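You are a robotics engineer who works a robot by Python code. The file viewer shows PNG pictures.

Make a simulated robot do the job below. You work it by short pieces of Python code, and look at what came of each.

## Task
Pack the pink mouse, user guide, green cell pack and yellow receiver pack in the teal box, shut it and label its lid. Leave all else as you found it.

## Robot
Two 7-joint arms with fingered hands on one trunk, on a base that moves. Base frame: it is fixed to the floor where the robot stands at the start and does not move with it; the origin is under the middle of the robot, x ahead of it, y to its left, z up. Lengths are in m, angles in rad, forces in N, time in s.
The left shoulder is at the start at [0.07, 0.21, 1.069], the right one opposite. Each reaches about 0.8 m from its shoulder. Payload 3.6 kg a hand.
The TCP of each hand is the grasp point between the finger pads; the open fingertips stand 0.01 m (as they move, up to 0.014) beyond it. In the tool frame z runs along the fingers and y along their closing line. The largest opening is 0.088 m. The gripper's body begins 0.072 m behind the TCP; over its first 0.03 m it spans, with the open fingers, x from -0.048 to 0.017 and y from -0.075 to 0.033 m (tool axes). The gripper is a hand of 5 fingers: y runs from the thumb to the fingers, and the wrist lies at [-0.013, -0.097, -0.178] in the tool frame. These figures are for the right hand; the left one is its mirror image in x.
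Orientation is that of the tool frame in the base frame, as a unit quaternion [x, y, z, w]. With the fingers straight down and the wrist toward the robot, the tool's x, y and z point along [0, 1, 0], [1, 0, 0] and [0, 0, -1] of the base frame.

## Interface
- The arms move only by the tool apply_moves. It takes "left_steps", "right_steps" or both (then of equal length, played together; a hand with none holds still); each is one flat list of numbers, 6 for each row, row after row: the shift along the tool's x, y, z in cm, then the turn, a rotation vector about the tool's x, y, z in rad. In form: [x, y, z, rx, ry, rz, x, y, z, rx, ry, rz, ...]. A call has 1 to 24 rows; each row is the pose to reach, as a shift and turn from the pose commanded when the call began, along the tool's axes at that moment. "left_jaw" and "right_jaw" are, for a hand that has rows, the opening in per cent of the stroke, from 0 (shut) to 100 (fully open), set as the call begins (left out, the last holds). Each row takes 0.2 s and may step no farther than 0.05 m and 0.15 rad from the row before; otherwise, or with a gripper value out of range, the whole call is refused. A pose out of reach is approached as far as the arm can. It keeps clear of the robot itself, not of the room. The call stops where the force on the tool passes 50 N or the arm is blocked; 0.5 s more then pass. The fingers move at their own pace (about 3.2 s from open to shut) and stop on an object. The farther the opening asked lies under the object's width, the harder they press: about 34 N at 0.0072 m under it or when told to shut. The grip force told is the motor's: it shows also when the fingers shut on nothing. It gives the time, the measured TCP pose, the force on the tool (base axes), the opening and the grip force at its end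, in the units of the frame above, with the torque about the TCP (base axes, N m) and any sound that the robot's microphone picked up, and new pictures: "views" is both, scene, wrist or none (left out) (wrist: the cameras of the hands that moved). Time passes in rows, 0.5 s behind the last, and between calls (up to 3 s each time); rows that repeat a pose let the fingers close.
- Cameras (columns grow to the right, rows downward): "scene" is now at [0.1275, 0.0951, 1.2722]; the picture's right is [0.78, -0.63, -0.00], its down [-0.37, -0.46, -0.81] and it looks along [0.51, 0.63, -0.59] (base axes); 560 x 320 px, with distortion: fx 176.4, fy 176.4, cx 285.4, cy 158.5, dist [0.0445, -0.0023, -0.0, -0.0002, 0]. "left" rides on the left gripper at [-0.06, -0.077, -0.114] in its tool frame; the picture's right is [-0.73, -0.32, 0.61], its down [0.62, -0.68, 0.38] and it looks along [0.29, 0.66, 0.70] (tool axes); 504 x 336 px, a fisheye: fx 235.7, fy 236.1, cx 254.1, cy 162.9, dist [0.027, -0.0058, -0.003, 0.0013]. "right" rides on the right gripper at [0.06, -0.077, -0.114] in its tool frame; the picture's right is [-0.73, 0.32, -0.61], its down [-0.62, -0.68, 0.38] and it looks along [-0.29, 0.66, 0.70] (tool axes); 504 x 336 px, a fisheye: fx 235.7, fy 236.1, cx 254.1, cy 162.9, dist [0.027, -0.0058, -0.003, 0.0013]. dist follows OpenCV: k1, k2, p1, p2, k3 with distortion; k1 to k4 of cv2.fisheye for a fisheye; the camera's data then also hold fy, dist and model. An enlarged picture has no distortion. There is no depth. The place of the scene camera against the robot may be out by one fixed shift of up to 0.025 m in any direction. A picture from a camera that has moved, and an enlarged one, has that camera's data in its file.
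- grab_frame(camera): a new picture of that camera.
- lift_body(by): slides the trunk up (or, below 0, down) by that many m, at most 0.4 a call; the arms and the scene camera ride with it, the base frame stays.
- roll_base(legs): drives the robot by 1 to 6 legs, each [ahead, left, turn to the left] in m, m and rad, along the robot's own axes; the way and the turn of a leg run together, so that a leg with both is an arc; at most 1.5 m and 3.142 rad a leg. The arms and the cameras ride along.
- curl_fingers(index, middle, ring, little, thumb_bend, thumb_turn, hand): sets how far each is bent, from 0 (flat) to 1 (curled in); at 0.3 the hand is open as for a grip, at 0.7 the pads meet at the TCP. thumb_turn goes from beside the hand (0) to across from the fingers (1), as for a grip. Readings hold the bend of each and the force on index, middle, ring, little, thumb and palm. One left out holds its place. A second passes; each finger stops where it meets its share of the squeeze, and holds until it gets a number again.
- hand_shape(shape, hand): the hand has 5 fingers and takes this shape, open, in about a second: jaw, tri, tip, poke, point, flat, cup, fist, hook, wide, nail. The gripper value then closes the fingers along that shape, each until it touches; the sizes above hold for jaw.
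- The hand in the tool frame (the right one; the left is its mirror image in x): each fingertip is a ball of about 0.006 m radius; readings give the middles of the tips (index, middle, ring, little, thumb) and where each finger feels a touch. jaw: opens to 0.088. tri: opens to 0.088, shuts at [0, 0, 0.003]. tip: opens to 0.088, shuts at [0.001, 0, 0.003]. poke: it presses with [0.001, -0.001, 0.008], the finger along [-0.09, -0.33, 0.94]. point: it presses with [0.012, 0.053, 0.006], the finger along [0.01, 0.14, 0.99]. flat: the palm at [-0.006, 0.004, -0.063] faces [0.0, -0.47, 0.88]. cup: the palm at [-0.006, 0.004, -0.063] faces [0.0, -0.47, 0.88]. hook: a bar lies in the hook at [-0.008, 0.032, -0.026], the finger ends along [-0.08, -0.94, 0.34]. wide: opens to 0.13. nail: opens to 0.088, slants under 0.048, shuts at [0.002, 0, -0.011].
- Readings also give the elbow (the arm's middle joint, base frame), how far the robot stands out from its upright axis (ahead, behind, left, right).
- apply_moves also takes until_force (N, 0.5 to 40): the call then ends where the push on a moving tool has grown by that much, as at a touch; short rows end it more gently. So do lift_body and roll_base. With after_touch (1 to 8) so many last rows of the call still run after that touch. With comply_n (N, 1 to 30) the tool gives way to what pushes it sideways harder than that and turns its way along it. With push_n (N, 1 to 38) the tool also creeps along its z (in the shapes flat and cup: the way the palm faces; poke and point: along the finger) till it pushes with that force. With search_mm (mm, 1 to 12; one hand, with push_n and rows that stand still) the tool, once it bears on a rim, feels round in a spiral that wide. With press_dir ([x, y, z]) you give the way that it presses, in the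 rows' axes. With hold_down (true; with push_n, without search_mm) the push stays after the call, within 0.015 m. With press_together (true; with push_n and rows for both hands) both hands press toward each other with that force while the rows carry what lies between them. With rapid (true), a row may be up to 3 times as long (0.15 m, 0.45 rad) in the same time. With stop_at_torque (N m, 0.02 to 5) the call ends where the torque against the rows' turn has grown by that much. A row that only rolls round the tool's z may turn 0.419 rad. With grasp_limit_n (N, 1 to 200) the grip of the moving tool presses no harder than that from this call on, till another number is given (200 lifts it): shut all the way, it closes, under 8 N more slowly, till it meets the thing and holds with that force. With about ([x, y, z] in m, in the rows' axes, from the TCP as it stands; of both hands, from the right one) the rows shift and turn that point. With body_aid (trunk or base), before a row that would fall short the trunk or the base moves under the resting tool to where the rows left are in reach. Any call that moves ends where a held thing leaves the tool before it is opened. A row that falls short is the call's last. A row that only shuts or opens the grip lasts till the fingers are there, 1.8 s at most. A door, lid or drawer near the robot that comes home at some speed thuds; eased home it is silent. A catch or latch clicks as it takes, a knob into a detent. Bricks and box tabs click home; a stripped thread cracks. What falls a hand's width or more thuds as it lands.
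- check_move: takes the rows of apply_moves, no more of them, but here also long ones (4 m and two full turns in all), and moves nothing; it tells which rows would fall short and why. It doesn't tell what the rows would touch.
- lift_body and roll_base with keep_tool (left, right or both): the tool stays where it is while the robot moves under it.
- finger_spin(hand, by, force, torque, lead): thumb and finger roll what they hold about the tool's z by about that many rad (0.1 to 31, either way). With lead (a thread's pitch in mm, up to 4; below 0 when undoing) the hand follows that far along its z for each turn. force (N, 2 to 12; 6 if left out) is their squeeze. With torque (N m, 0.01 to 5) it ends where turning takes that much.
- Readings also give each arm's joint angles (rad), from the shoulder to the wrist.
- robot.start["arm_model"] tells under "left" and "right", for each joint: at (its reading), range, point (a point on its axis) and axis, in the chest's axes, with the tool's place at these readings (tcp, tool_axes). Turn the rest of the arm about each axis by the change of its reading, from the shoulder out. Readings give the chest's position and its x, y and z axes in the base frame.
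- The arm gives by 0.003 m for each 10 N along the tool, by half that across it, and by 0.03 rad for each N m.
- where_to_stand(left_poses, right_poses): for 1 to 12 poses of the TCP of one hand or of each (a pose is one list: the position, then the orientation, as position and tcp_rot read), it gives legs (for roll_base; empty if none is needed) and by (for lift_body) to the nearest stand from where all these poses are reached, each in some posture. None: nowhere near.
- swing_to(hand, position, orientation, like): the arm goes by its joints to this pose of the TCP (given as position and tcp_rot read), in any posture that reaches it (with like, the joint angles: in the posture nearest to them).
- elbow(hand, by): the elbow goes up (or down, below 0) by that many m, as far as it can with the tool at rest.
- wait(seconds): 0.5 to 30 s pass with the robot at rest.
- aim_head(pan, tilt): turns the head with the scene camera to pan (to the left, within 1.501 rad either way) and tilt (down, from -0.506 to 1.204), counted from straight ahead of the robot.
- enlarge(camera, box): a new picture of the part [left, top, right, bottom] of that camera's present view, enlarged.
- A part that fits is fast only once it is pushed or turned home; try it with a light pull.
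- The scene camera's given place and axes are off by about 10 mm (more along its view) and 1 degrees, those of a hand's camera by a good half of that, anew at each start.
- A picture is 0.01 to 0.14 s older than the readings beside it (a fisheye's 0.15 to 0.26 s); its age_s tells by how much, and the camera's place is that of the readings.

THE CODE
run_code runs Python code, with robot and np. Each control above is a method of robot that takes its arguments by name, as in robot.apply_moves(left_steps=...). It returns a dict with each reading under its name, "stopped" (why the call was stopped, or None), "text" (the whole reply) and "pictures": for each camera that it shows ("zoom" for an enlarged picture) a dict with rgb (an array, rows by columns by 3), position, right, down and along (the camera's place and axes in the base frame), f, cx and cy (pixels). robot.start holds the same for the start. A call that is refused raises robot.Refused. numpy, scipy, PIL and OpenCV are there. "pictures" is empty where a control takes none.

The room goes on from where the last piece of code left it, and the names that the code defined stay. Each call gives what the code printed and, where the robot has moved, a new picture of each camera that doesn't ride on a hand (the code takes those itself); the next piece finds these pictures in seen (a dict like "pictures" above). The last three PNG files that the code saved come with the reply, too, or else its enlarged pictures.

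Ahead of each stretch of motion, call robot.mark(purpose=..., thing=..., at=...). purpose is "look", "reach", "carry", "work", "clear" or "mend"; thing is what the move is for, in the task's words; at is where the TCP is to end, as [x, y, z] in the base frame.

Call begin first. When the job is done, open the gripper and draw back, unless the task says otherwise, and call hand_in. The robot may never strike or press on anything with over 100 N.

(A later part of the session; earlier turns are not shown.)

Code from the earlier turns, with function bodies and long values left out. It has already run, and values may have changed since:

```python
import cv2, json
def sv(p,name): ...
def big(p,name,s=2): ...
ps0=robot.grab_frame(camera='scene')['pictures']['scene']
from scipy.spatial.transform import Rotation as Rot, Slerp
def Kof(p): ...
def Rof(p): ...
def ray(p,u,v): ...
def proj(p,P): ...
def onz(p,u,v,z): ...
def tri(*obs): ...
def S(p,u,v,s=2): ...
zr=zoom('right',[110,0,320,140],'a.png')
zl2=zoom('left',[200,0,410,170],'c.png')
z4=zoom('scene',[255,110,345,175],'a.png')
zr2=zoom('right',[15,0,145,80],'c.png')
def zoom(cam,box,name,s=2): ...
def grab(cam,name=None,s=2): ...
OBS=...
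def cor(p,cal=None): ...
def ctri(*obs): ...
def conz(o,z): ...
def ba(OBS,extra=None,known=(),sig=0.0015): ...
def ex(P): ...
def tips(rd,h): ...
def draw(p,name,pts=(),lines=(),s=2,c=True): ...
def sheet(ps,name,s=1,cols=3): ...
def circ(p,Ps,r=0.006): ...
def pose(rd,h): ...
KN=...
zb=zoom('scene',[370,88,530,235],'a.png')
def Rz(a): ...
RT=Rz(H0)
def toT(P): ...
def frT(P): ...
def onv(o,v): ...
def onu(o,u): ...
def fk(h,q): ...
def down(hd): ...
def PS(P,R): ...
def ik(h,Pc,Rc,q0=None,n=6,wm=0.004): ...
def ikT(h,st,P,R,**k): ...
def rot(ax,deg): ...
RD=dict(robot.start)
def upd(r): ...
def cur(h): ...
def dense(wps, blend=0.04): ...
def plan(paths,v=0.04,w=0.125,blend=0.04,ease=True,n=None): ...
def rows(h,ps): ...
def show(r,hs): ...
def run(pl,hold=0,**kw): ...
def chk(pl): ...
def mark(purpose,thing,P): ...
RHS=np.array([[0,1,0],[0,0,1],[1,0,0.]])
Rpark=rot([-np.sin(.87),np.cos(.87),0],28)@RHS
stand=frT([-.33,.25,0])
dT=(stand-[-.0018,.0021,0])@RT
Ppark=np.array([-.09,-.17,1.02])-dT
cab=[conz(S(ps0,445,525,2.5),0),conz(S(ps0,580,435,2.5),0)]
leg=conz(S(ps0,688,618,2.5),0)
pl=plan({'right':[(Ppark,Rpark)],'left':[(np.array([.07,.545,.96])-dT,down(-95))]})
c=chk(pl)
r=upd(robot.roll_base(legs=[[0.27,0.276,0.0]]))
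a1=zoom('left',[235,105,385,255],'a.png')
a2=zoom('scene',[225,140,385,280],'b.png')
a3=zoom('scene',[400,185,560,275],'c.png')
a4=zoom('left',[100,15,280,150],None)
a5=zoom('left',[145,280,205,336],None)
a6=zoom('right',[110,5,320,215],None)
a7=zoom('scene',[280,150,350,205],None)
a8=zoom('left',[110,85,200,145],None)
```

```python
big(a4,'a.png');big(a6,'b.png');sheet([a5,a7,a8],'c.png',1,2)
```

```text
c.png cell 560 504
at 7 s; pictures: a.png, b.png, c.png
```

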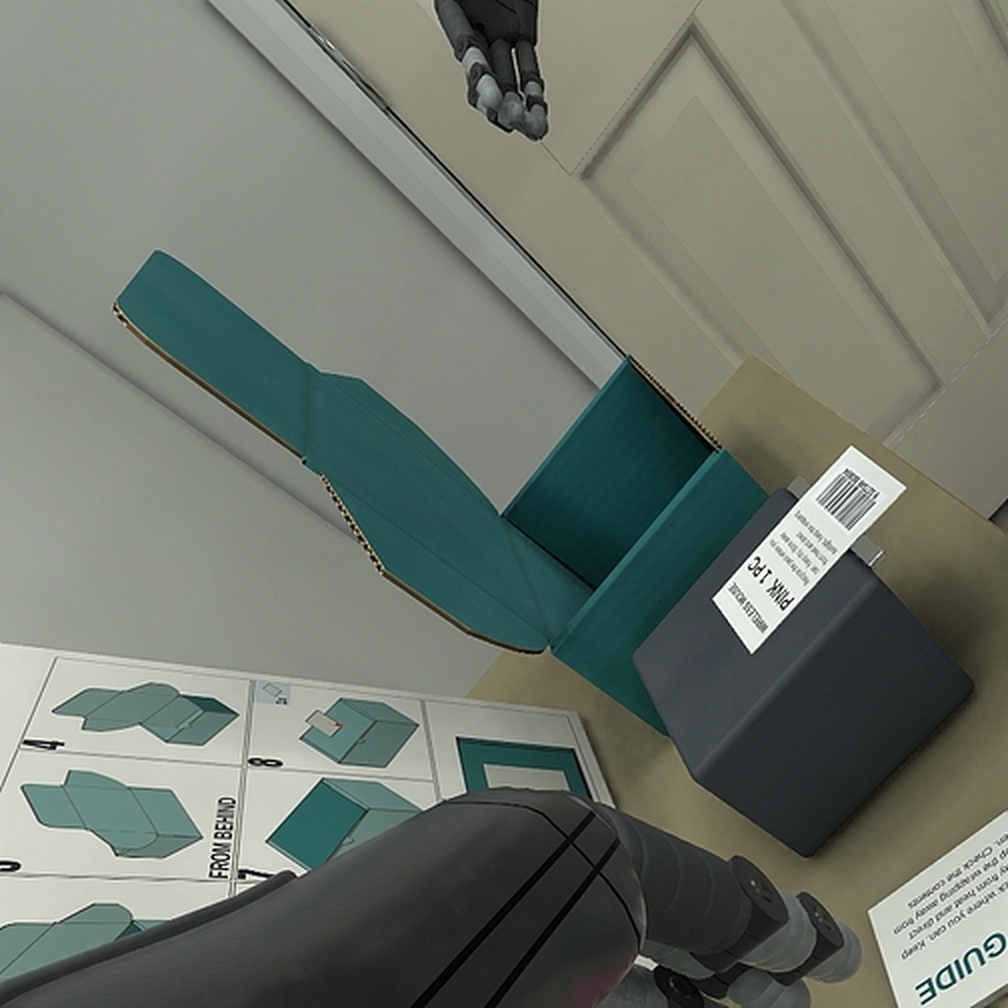

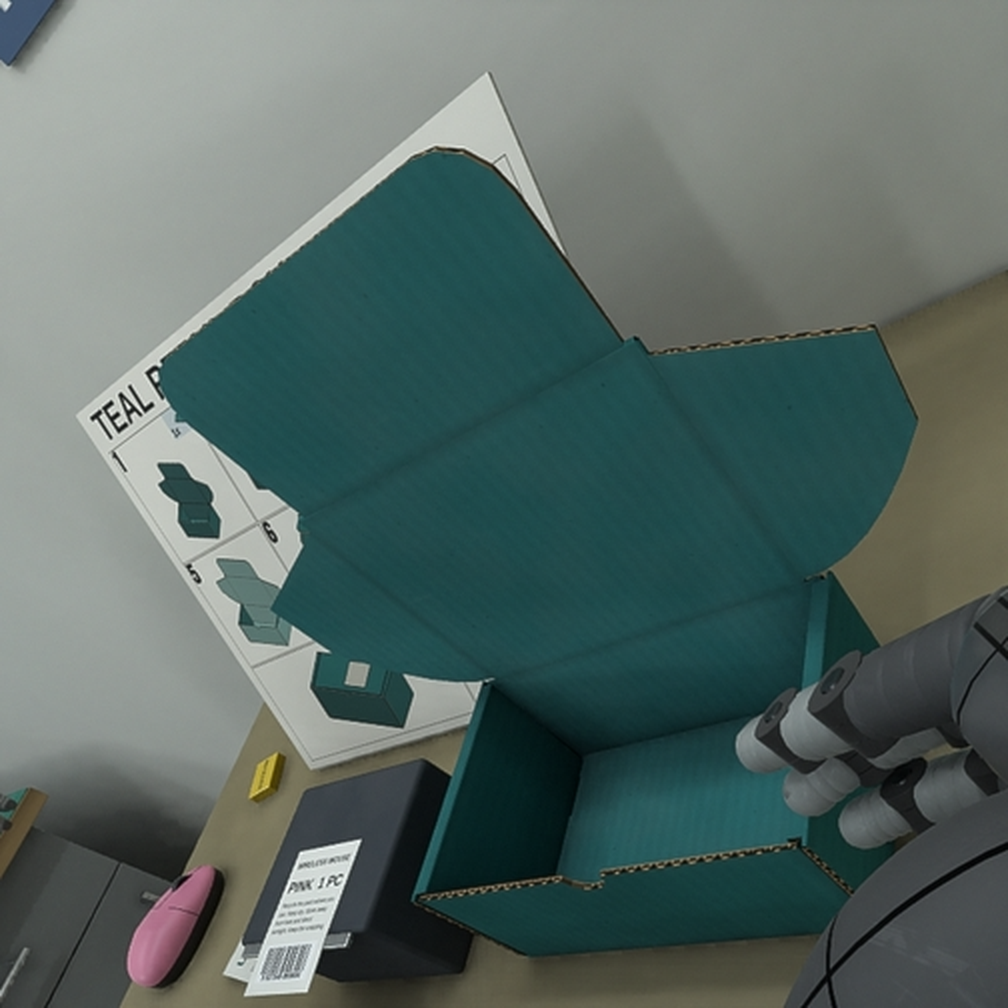

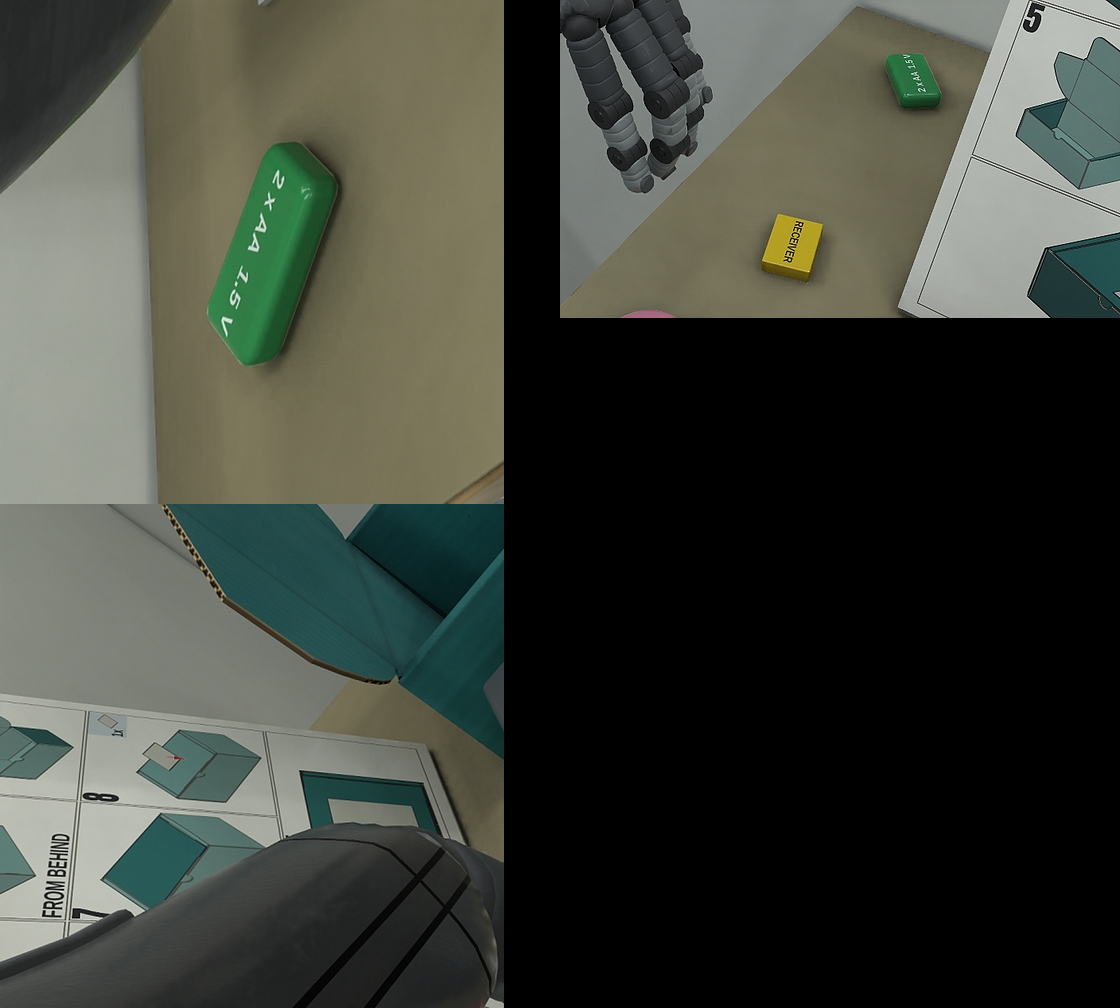

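```python
def add(**k):
    for n,o in k.items(): OBS[n]=OBS.get(n,[])+o
add(GA=[S(z4,545,481),S(a1,473,303),S(a2,510,499)],GB=[S(a1,155,508),S(a2,623,389)],GC=[S(a1,95,322),S(a2,720,467)],GD=[S(a1,372,121),S(a2,610,600)],
 BRD=[S(a2,654,290),S(a6,309,768)],
 Y1=[(a7,217,214),S(a6,275,753)],Y2=[(a7,263,223),S(a6,281,756)],Y3=[(a7,249,274),S(a6,257,801)],Y4=[(a7,202,262),S(a6,249,796)],
 LTL=[S(a4,753,654),S(a2,906,560),S(a6,299,850)],LTR=[S(a4,712,598),S(a6,362,838)],LBR=[S(a4,851,446),S(a6,310,992)],LBL=[S(a4,906,486),S(a6,244,996)],
 FLT=[S(a4,722,449),S(a6,413,900)],
 MT=[S(a1,469,690),S(a2,437,329),S(z4,446,315)],
 WLa=[S(zb,318,159),S(zr2,891,493),S(a4,383,571),S(a6,272,608),S(a3,466,264)],
 WLb=[S(a4,471,631),S(a3,384,352),S(zl2,143,178)],
 WLr=[S(a4,325,477),S(a3,976,361),S(a6,303,545)],
 WRa=[S(zr,927,528),S(a6,873,331),S(a4,360,379)],WRb=[S(zr,873,581),S(a6,915,420)],WRr=[S(zr,864,381),S(a6,648,355)],
 CR=[S(zr,874,369),S(a6,637,341),S(a4,319,371)],
 TFL=[S(z4,172,450),S(a2,222,457)],TBL=[S(z4,703,72),S(a2,622,51)])
OBS['Y1']=OBS['Y1'][:-1];OBS['Y2']=OBS['Y2'][:-1];OBS['Y3']=OBS['Y3'][:-1];OBS['Y4']=OBS['Y4'][:-1]
def ex2(P): return list(ex(P))+[(P['TFL'][2]-P['FLB'][2])/.001,(P['TBL'][2]-P['FLB'][2])/.001,(P['GA'][2]-P['GB'][2])/.0007]
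PT=ba(OBS,ex2,KN)
for n in OBS: print(n,toT(PT[n]),ctri(*OBS[n])[1])
zt=PT['FLB'][2]
def topview(p,c,z,half=.08,px=600):
    g=np.linspace(half,-half,px);U,V=np.meshgrid(c[0]+g,c[1]+g,indexing='ij')
    uv=proj(cor(p),frT(np.stack([U.ravel(),V.ravel(),np.full(U.size,z)],1))).astype(np.float32).reshape(px,px,2)
    im=cv2.remap(p['rgb'],uv[...,0],uv[...,1],cv2.INTER_CUBIC)
    for ax in (0,1):
        for k in np.arange(np.ceil((c[ax]-half)*100),np.floor((c[ax]+half)*100)+1):
            i=int(round((c[ax]+half-k/100)/(2*half)*(px-1)))
            if ax==0: im[i,::4]=255; cv2.putText(im,str(int(k)),(0,i),0,.4,(255,255,0))
            else: im[::4,i]=255; cv2.putText(im,str(int(k)),(i,10),0,.4,(255,255,0))
    return im
sheet([topview(a1,(.055,.51),zt+.009,.07),topview(a2,(.055,.51),zt+.009,.07)],'a.png')
```

```text
cost 166.80120780119492
scene [-0.0139  0.02    0.0117 -0.0025 -0.0039 -0.0121]
left [-0.0032 -0.0069 -0.0024  0.012   0.0097  0.0013]
right [ 0.0013 -0.0005  0.005  -0.0092 -0.0044  0.0009]
FLT [-0.003   0.1097  0.8851] [0.0005, 0.0001, 0.0008, 0.0012, 0.0009, 0.0004]
FLB [-0.0024  0.1098  0.8017] [0.0002, 0.0002, 0.0001]
FRT [-0.0035 -0.1085  0.8849] [0.0003, 0.0003]
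FRB [-0.0034 -0.1084  0.8017] [0.0002, 0.0002]
LTL [0.0484 0.248  0.8761] [0.0006, 0.0004, 0.0, 0.0006, 0.0004, 0.0009]
LTR [0.0479 0.1876 0.8762] [0.0004, 0.0005, 0.0001, 0.0002, 0.0002]
LBR [-0.0414  0.1881  0.8742] [0.0002, 0.0003, 0.0007, 0.0, 0.0004]
LBL [-0.0413  0.2483  0.8743] [0.0004, 0.0004, 0.0002, 0.0003, 0.0004]
GB [0.1025 0.4003 0.8058] [0.0003, 0.0008, 0.0005, 0.0002, 0.0002]
GC [0.0879 0.3326 0.8057] [0.0005, 0.0005, 0.0004, 0.0008]
GD [-0.0092  0.3538  0.8052] [0.0003, 0.0009, 0.0002, 0.0006, 0.0006]
BRD [0.182  0.4152 0.8084] [0.0003, 0.0008, 0.0012, 0.0007, 0.0004]
Y1 [0.2038 0.5033 0.8106] [0.0007, 0.0007, 0.0001]
Y2 [0.2127 0.4774 0.8107] [0.0005, 0.0005, 0.0001]
Y3 [0.1741 0.4654 0.8106] [0.0012, 0.0022, 0.0011]
Y4 [0.1654 0.4919 0.8105] [0.0005, 0.0001, 0.0005]
GA [0.0059 0.4216 0.8055] [0.0005, 0.0004, 0.0003]
MT [0.0576 0.5082 0.8327] [0.0002, 0.0004, 0.0003]
WLa [0.1302 0.17   0.9813] [0.0008, 0.0001, 0.0003, 0.0009, 0.0004]
WLb [0.1298 0.1695 0.9437] [0.0164, 0.0082, 0.022]
WLr [0.1267 0.1008 1.0067] [0.0021, 0.0029, 0.0031]
WRa [ 0.1246 -0.169   0.9811] [0.0006, 0.001, 0.0017]
WRb [ 0.1238 -0.1692  0.944 ] [0.0005, 0.0005]
WRr [ 0.1265 -0.0971  1.0072] [0.0005, 0.0005]
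CR [ 0.1266 -0.0968  1.0128] [0.0019, 0.0006, 0.0025]
TFL [-0.0655  0.5722  0.8015] [0.0006, 0.0006]
TBL [0.4502 0.5684 0.8018] [0.0002, 0.0002]
a.png cell 600 600
at 7 s; pictures: a.png
```

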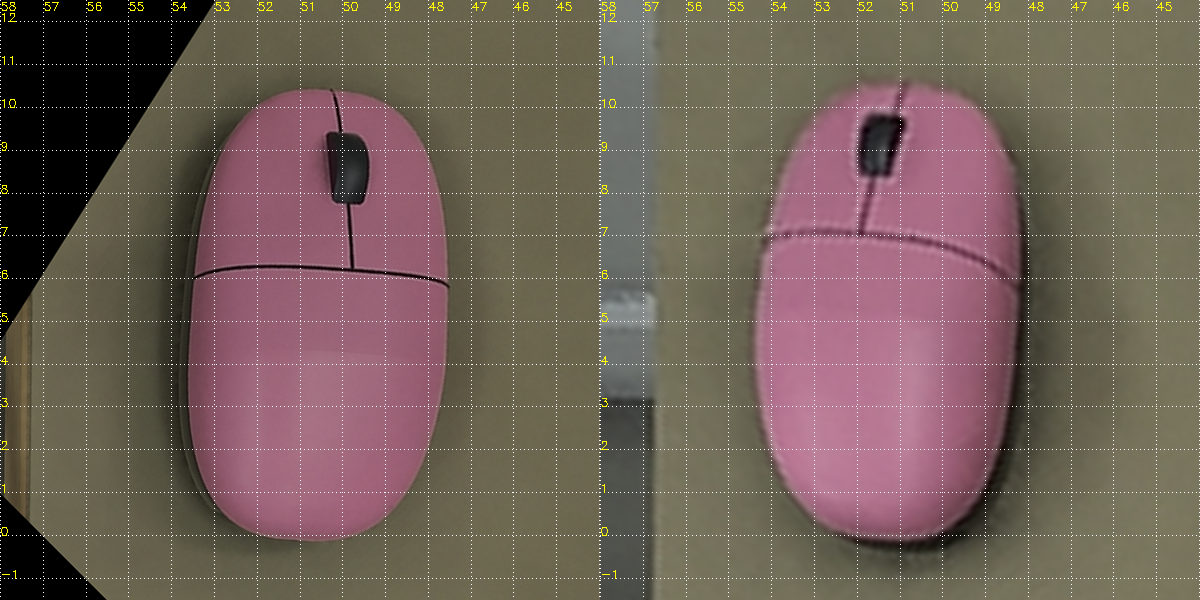

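```python
OBS['WLb']=OBS['WLb'][1:];OBS.pop('WLr');OBS['CR']=OBS['CR'][:2]
PT=ba(OBS,ex2,KN);zt=PT['FLB'][2]
for n in ['FLT','FRT','FLB','MT','GA','GB','GC','GD']: print(n,toT(PT[n]))
Rm=down(-94)@rot([0,1,0],6)
Pm=np.array([toT(PT['MT'])[0]-.011,toT(PT['MT'])[1]+.001,zt+.0175])
pl=plan({'left':[(Pm+[0,0,.06],Rm),(Pm,Rm)]},v=.03);c=chk(pl)
assert 'every row is in reach' in c['text']
mark('reach','pink mouse',Pm)
run(pl,left_jaw=88)
pl2=grab('left','a.png');b1=zoom('scene',[235,170,335,245],'b.png');b2=zoom('right',[70,150,150,230],'c.png')
```

```text
cost 31.769724208988816
scene [-0.0148  0.0188  0.0114 -0.0057 -0.0028 -0.0126]
left [-0.0039 -0.006  -0.0027  0.0126  0.0136 -0.0006]
right [ 0.001  -0.0002  0.0051 -0.0093 -0.0026 -0.0005]
FLT [-0.0031  0.1093  0.8845]
FRT [-0.0031 -0.1093  0.8844]
FLB [-0.0026  0.1092  0.801 ]
MT [0.0578 0.5086 0.8312]
GA [0.0057 0.4217 0.8041]
GB [0.1027 0.4003 0.8042]
GC [0.088  0.3324 0.8042]
GD [-0.0094  0.3536  0.8038]
7 rows: every row is in reach
left fingertips at the last pose, as now bent (base frame): [[0.559, 0.588, 0.816], [0.573, 0.591, 0.816], [0.586, 0.594, 0.821], [0.597, 0.598, 0.838], [0.541, 0.686, 0.818]]
t 8.7 stopped: None {}
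left T [0.0486 0.5073 0.8195] y [-0.07  -0.998  0.006] z [ 0.105 -0.014 -0.994] F [1.7, -3.1, 5.7] w 0.0801 g 0.1 ff [4.9, 0.4, 0.0, 0.1, 0.1, 0.0] q [0.951, 1.95, -1.381, 2.222, 2.22, -0.812, -1.485]
{'left_touch': [[-0.0054, 0.0396, 0.0004], [0.0083, 0.0398, 0.0064], None, None, None], "left joints allow a turn about the tool's z of": [0.873, -0.698]}
at 9 s; pictures: scene, a.png, b.png, c.png
```

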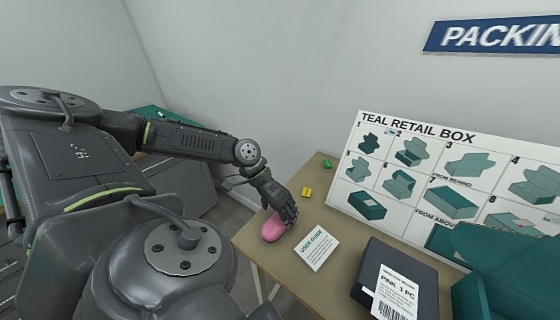

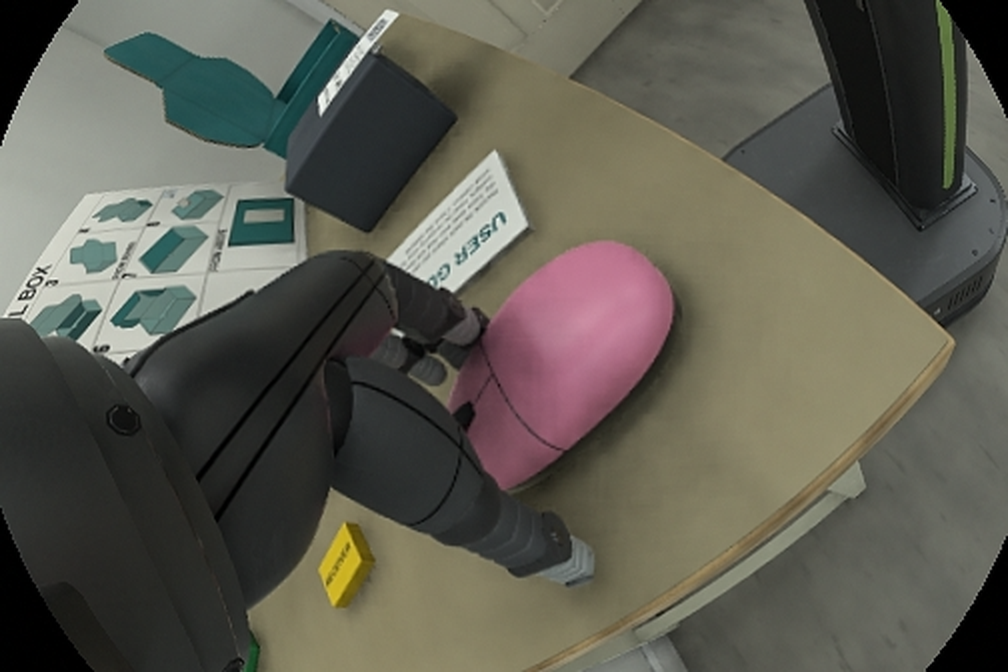

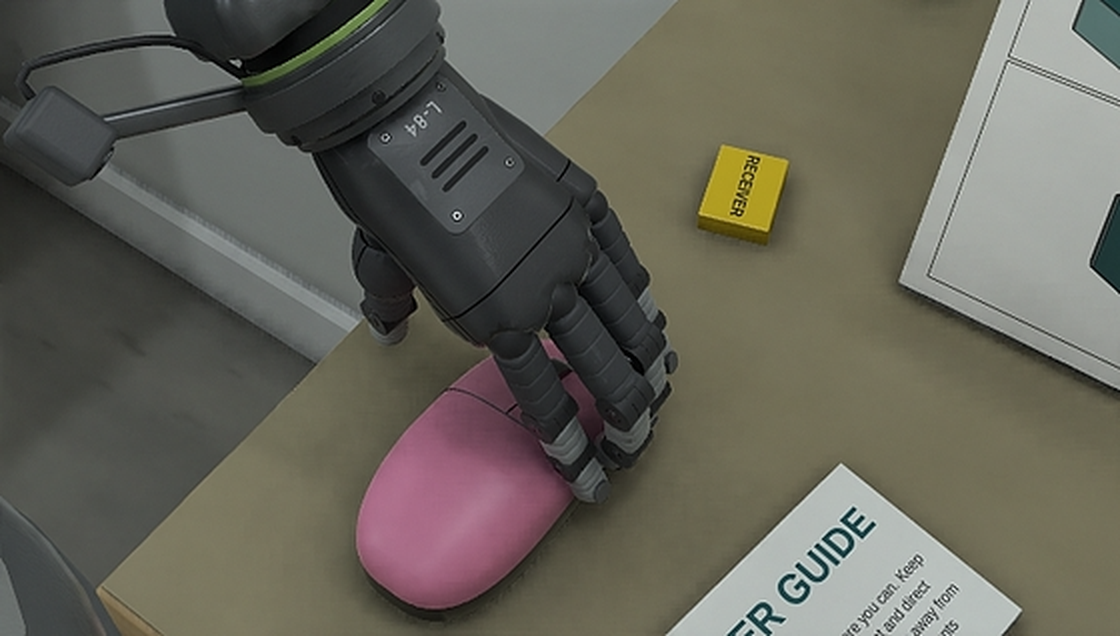

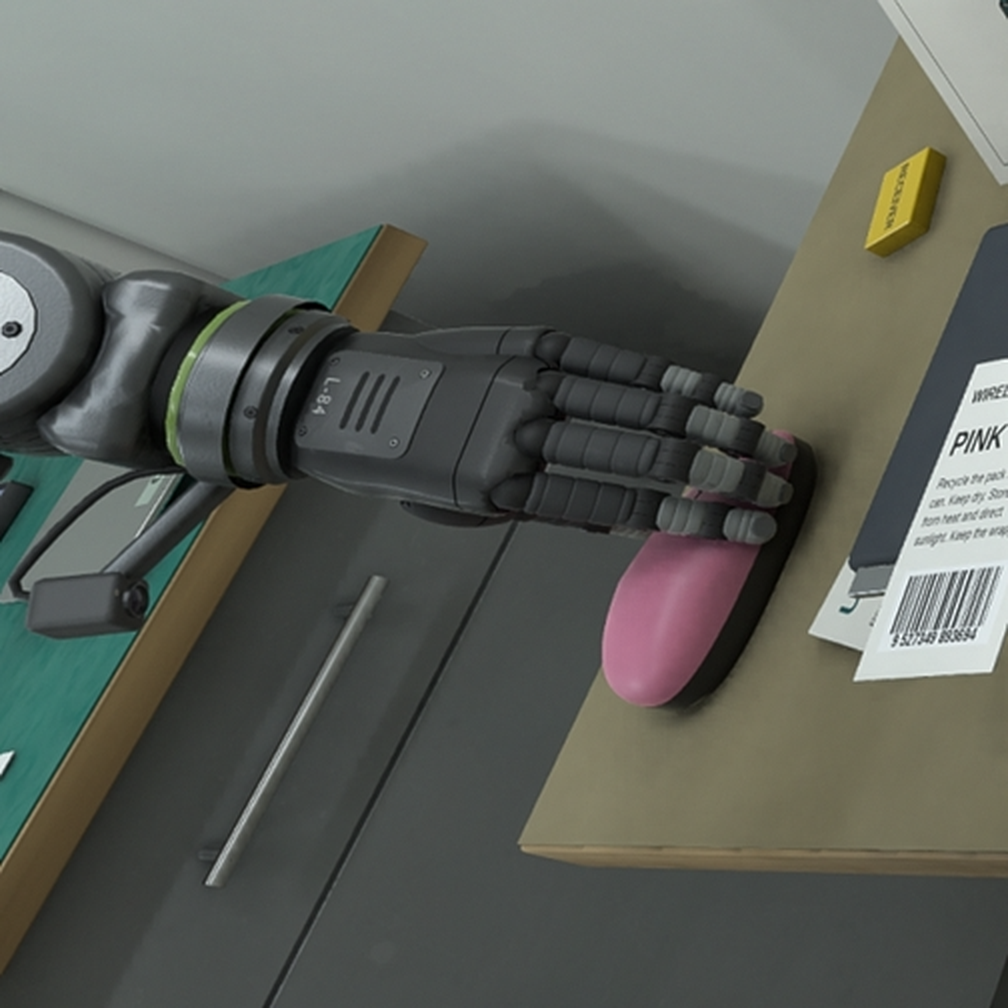

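```python
b3=zoom('left',[200,60,360,260],'b.png')
b4=zoom('left',[140,245,210,315],None)
sheet([topview(b3,(.055,.51),zt+.009,.07),topview(b1,(.055,.51),zt+.009,.07)],'a.png')
print(toT(tips(RD,'left')))
sheet([circ(b1,tips(RD,'left')),circ(b2,tips(RD,'left')),b4],'c.png',1,2)
```

```text
a.png cell 600 600
[[0.0415 0.4611 0.816 ]
 [0.0546 0.4632 0.8171]
 [0.0683 0.4606 0.8224]
 [0.0801 0.4602 0.8371]
 [0.0518 0.5535 0.8159]]
c.png cell 560 504
at 9 s; pictures: b.png, a.png, c.png
```

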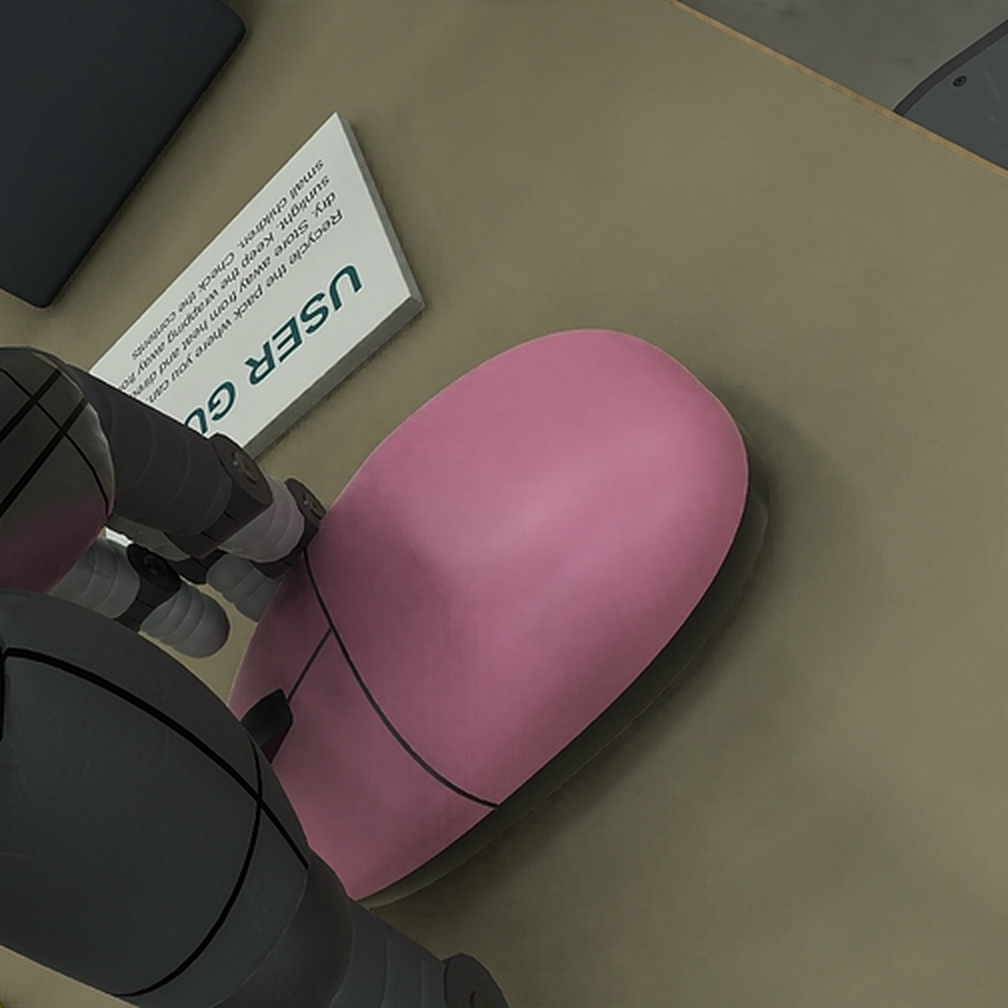

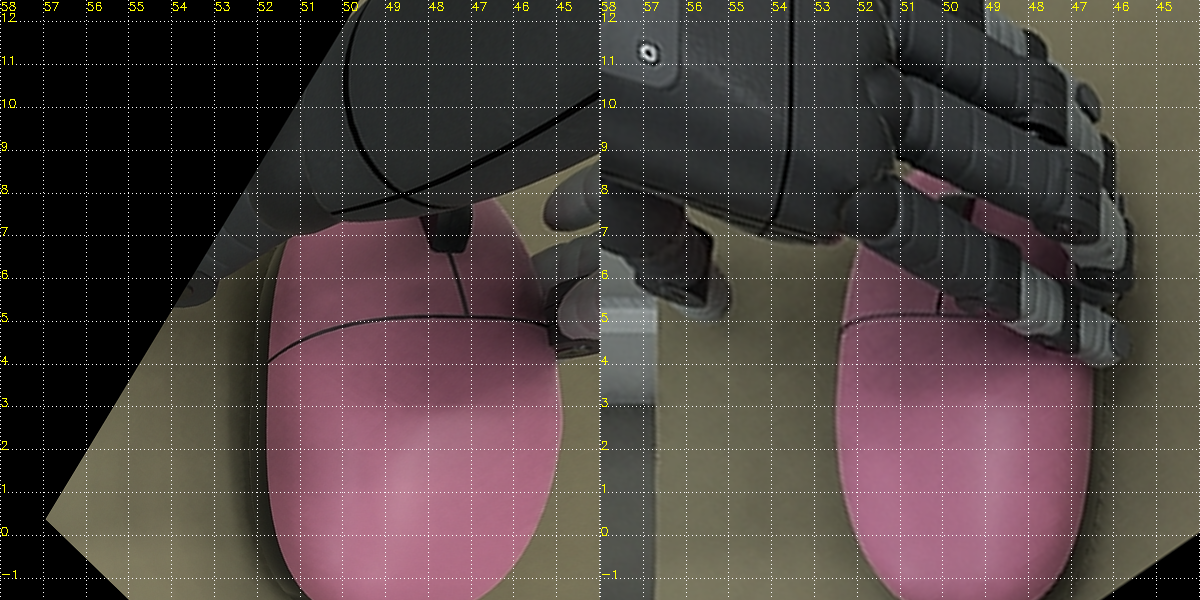

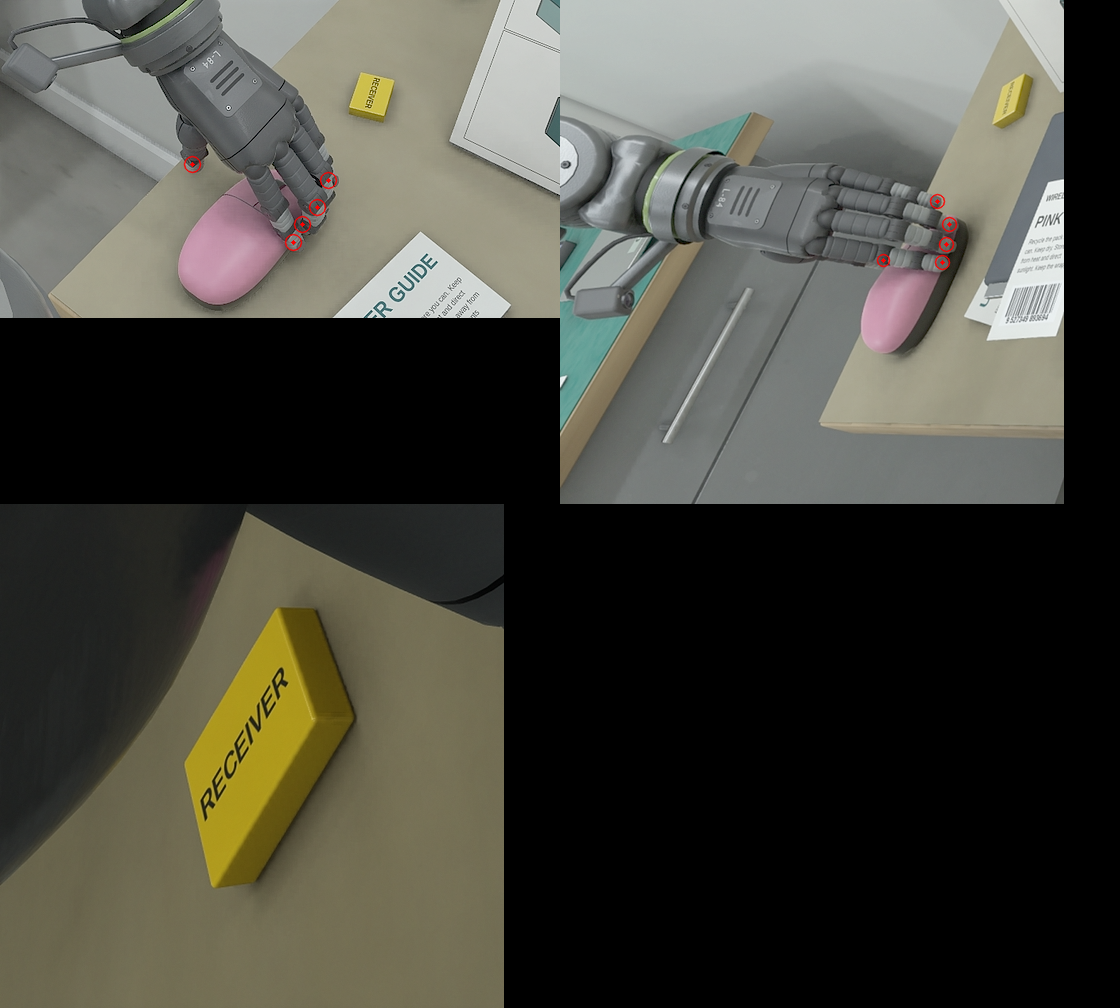

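```python
for P,R in pl['left']: print(P,R[:,2])
print(RD['chest position'],RD['robot x, y, heading'],RD['trunk travel left (down, up)'])
print(RD['text'])
for n,o in dict(GA=S(b3,411,295),GD=S(b3,335,112)).items(): print(n,toT(conz(o,PT[n][2])),toT(PT[n]))
for n,o in dict(GB=S(b1,841,463),GC=S(b1,1022,609)).items(): print(n,toT(conz(o,PT[n][2])),toT(PT[n]))
P,e=ctri(S(b3,331,630),S(b1,505,414));print(toT(P),e)
```

```text
[0.0596 0.5406 0.9475] [ 0.0185 -0.0033 -0.9998]
[0.0553 0.5304 0.9247] [ 0.0468 -0.0048 -0.9989]
[0.0513 0.5205 0.9018] [ 0.0756 -0.0061 -0.9971]
[0.0483 0.5133 0.8783] [ 0.1043 -0.0073 -0.9945]
[0.0468 0.5098 0.8536] [ 0.1043 -0.0073 -0.9945]
[0.0468 0.5096 0.8284] [ 0.1043 -0.0073 -0.9945]
[0.0468 0.5096 0.8185] [ 0.1043 -0.0073 -0.9945]
[0.2638, 0.2761, 1.0691] [0.2632, 0.2773, 0.001] [-0.605, 0.335]
time: 8.7
left_position: [0.5545, 0.6352, 0.8195]
left_tcp_rot: [0.992, 0.115, 0.053, -0.003]
left_contact_force: [1.7, -3.1, 5.7]
left_ft_torque: [-0.23, -0.03, 0.07]
left_grip_width: 0.0801
left_gripper_force: 0.1
left_shape: jaw
left_bend: [0.33, 0.35, 0.35, 0.35, 0.33, 0.98]
left_finger forces: [4.9, 0.4, 0.0, 0.1, 0.1, 0.0]
left_fingertips: [[-0.0043, 0.0466, 0.0034], [0.0087, 0.0436, 0.0036], [0.023, 0.0453, -0.0002], [0.0363, 0.0449, -0.0136], [-0.0004, -0.0463, 0.0033]]
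left_touch: [[-0.0054, 0.0396, 0.0004], [0.0083, 0.0398, 0.0064], -, -, -]
left_joint angles: [0.951, 1.95, -1.381, 2.222, 2.22, -0.812, -1.485]
left_elbow: [0.2684, 0.7795, 1.1246]
right_position: [0.612, -0.0541, 1.0195]
right_tcp_rot: [0.573, 0.591, 0.241, -0.514]
right_contact_force: [0.3, -0.9, -0.4]
right_ft_torque: [0.01, -0.02, -0.04]
right_grip_width: 0.0882
right_gripper_force: 0.1
right_shape: jaw
right_bend: [0.3, 0.3, 0.3, 0.3, 0.3, 0.97]
right_finger forces: [0.1, 0.1, 0.0, 0.1, 0.0, 0.0]
right_fingertips: [[0.0045, 0.0487, 0.0014], [-0.0091, 0.0499, 0.0028], [-0.0226, 0.0505, -0.0004], [-0.0364, 0.0476, -0.0155], [0.0, -0.0494, 0.0016]]
right_joint angles: [2.039, 1.819, -1.834, 1.923, 2.506, -1.292, 0.447]
right_elbow: [0.2932, -0.2369, 1.0401]
left joints allow a turn about the tool's z of: [0.873, -0.698]
trunk travel left (down, up): [-0.605, 0.335]
robot x, y, heading: [0.2632, 0.2773, 0.001]
stands out: [0.42, 0.267, 0.565, 0.586]
chest position: [0.2638, 0.2761, 1.0691]
chest axes: [[1.0, -0.0018, -0.0006], [0.0018, 1.0, 0.001], [0.0006, -0.001, 1.0]]
head pan, tilt: [0.888, 0.625]
GA [0.0044 0.4203 0.8041] [0.0057 0.4217 0.8041]
GD [-0.0099  0.352   0.8038] [-0.0094  0.3536  0.8038]
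GB [0.1025 0.4003 0.8042] [0.1027 0.4003 0.8042]
GC [0.0881 0.3324 0.8042] [0.088  0.3324 0.8042]
[0.0388 0.4918 0.832 ] [0.0001, 0.0001]
at 9 s; pictures: none, as the robot has not moved
```

```python
Pm=np.array([.030,.4905,.816])
mark('mend','pink mouse',Pm)
run(plan({'left':[(Pm,Rm)]},v=.012))
mark('reach','pink mouse',Pm)
def grip(h,j,**k):
    r=upd(robot.apply_moves(**{h+'_steps':[0.]*6,h+'_jaw':j},**k));show(r,[h]);return r
grip('left',0,grasp_limit_n=12)
print(toT(tips(RD,'left')))
grab('left','a.png');b1=zoom('scene',[235,180,335,255],'b.png');b2=zoom('right',[70,150,150,230],'c.png')
```

```text
t 10.1 stopped: None {}
left T [0.0289 0.4934 0.8134] y [-0.071 -0.997 -0.011] z [ 0.1    0.003 -0.995] F [-1.0, -0.3, -0.8] w 0.0781 g 0.1 ff [0.1, 0.1, 0.1, 0.0, 0.0, 0.1] q [0.916, 1.97, -1.388, 2.316, 2.149, -0.744, -1.414]
{"left joints allow a turn about the tool's z of": [0.873, -0.524]}
t 12.2 stopped: None {}
left T [0.0284 0.4934 0.813 ] y [-0.071 -0.997 -0.011] z [ 0.1    0.003 -0.995] F [0.5, -0.6, 0.1] w 0.0501 g 11.7 ff [6.4, 3.4, 1.2, 0.1, 10.5, 0.0] q [0.916, 1.97, -1.389, 2.316, 2.149, -0.742, -1.415]
{'left_mean force': [-0.07, 0.05, -0.22], 'left_touch': [[-0.006, 0.0276, 0.0032], [0.008, 0.0245, 0.0025], [0.0213, 0.0198, 0.0025], None, [0.0003, -0.0298, 0.0011]], 'right_mean force': [-0.01, -0.08, -0.24], "left joints allow a turn about the tool's z of": [0.873, -0.524]}
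[[0.0213 0.4631 0.8088]
 [0.0363 0.4639 0.8111]
 [0.0497 0.4664 0.8154]
 [0.0612 0.4645 0.8264]
 [0.0301 0.5269 0.8111]]
at 12 s; pictures: scene, a.png, b.png, c.png
```

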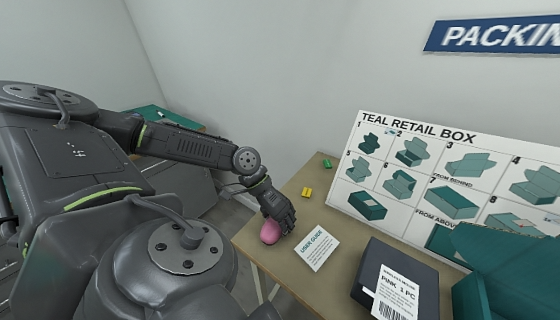

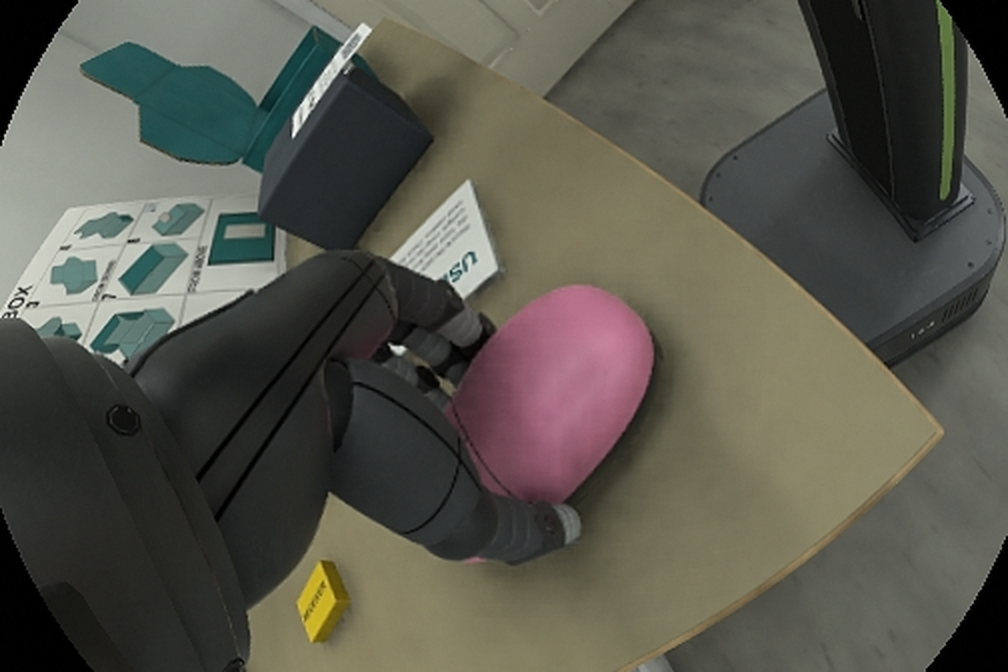

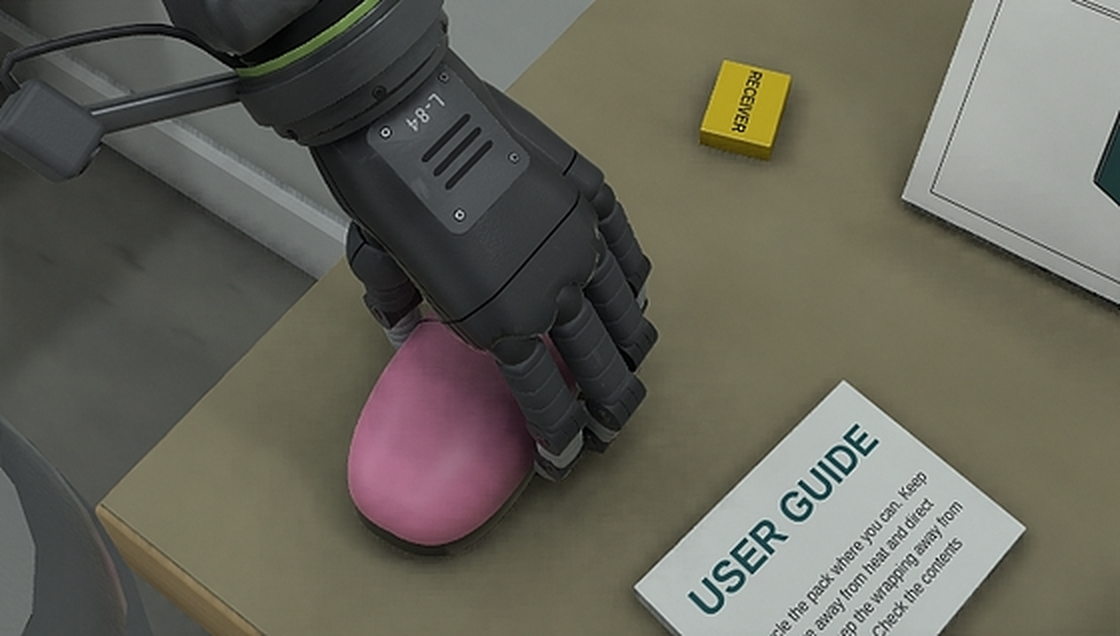

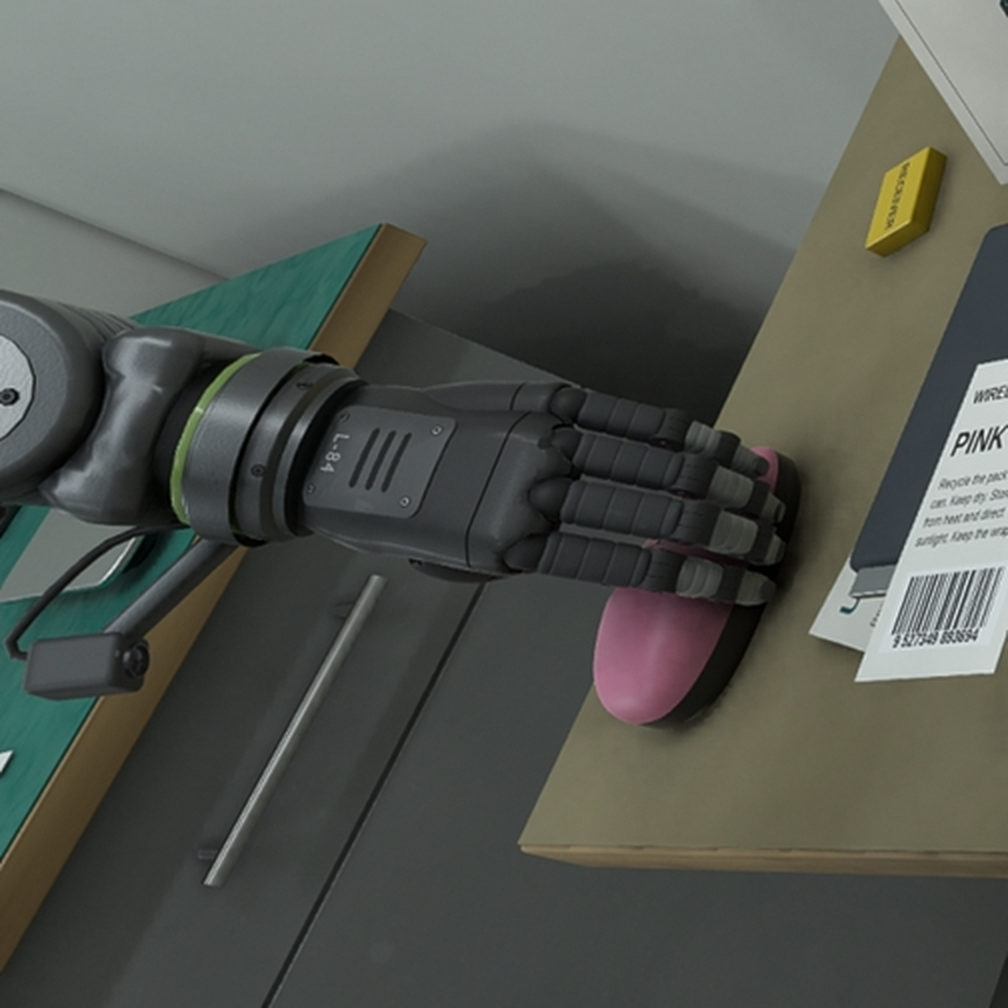

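```python
Rb=down(-90)@rot([0,1,0],7)
Pb=np.array([.052,-.037,.935])
pl=plan({'left':[([.027,.493,.96],Rm),([.025,.10,.96],Rb),(Pb,Rb)]},v=.036,blend=.07);c=chk(pl)
assert 'every row is in reach' in c['text']
mark('carry','pink mouse',Pb)
run(pl)
print(toT(RD['left_elbow']))
mark('look','teal box',Pb)
upd(robot.aim_head(pan=.15,tilt=.9))
grab('left','a.png');grab('right','b.png');grab('scene','c.png',2.5)
```

```text
20 rows: every row is in reach
left fingertips at the last pose, as now bent (base frame): [[0.724, 0.086, 0.933], [0.737, 0.091, 0.936], [0.749, 0.099, 0.941], [0.76, 0.102, 0.952], [0.709, 0.148, 0.935]]
t 14.5 stopped: None {}
left T [0.0242 0.3627 0.9635] y [-0.045 -0.999 -0.006] z [ 0.112  0.001 -0.994] F [0.0, 0.5, -0.3] w 0.0505 g 11.7 ff [5.9, 3.2, 1.6, 0.0, 10.5, 0.0] q [0.883, 1.627, -0.565, 2.512, 2.014, -1.094, -0.456]
{'left_touch': [[-0.0048, 0.0274, 0.0035], [0.0086, 0.0237, 0.003], [0.0222, 0.0205, 0.0018], None, [0.0005, -0.0319, 0.0005]], 'left hand out of reach, approached as far as the arm can': 'row 8 (row 8: joint 4 at its end (1 is at the shoulder); short by 0.011 m and 0.0 rad)', "left joints allow a turn about the tool's z of": [0.524, 0.0]}
[-0.1008  0.7211  1.0881]
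at 16 s; pictures: scene, a.png, b.png, c.png
```

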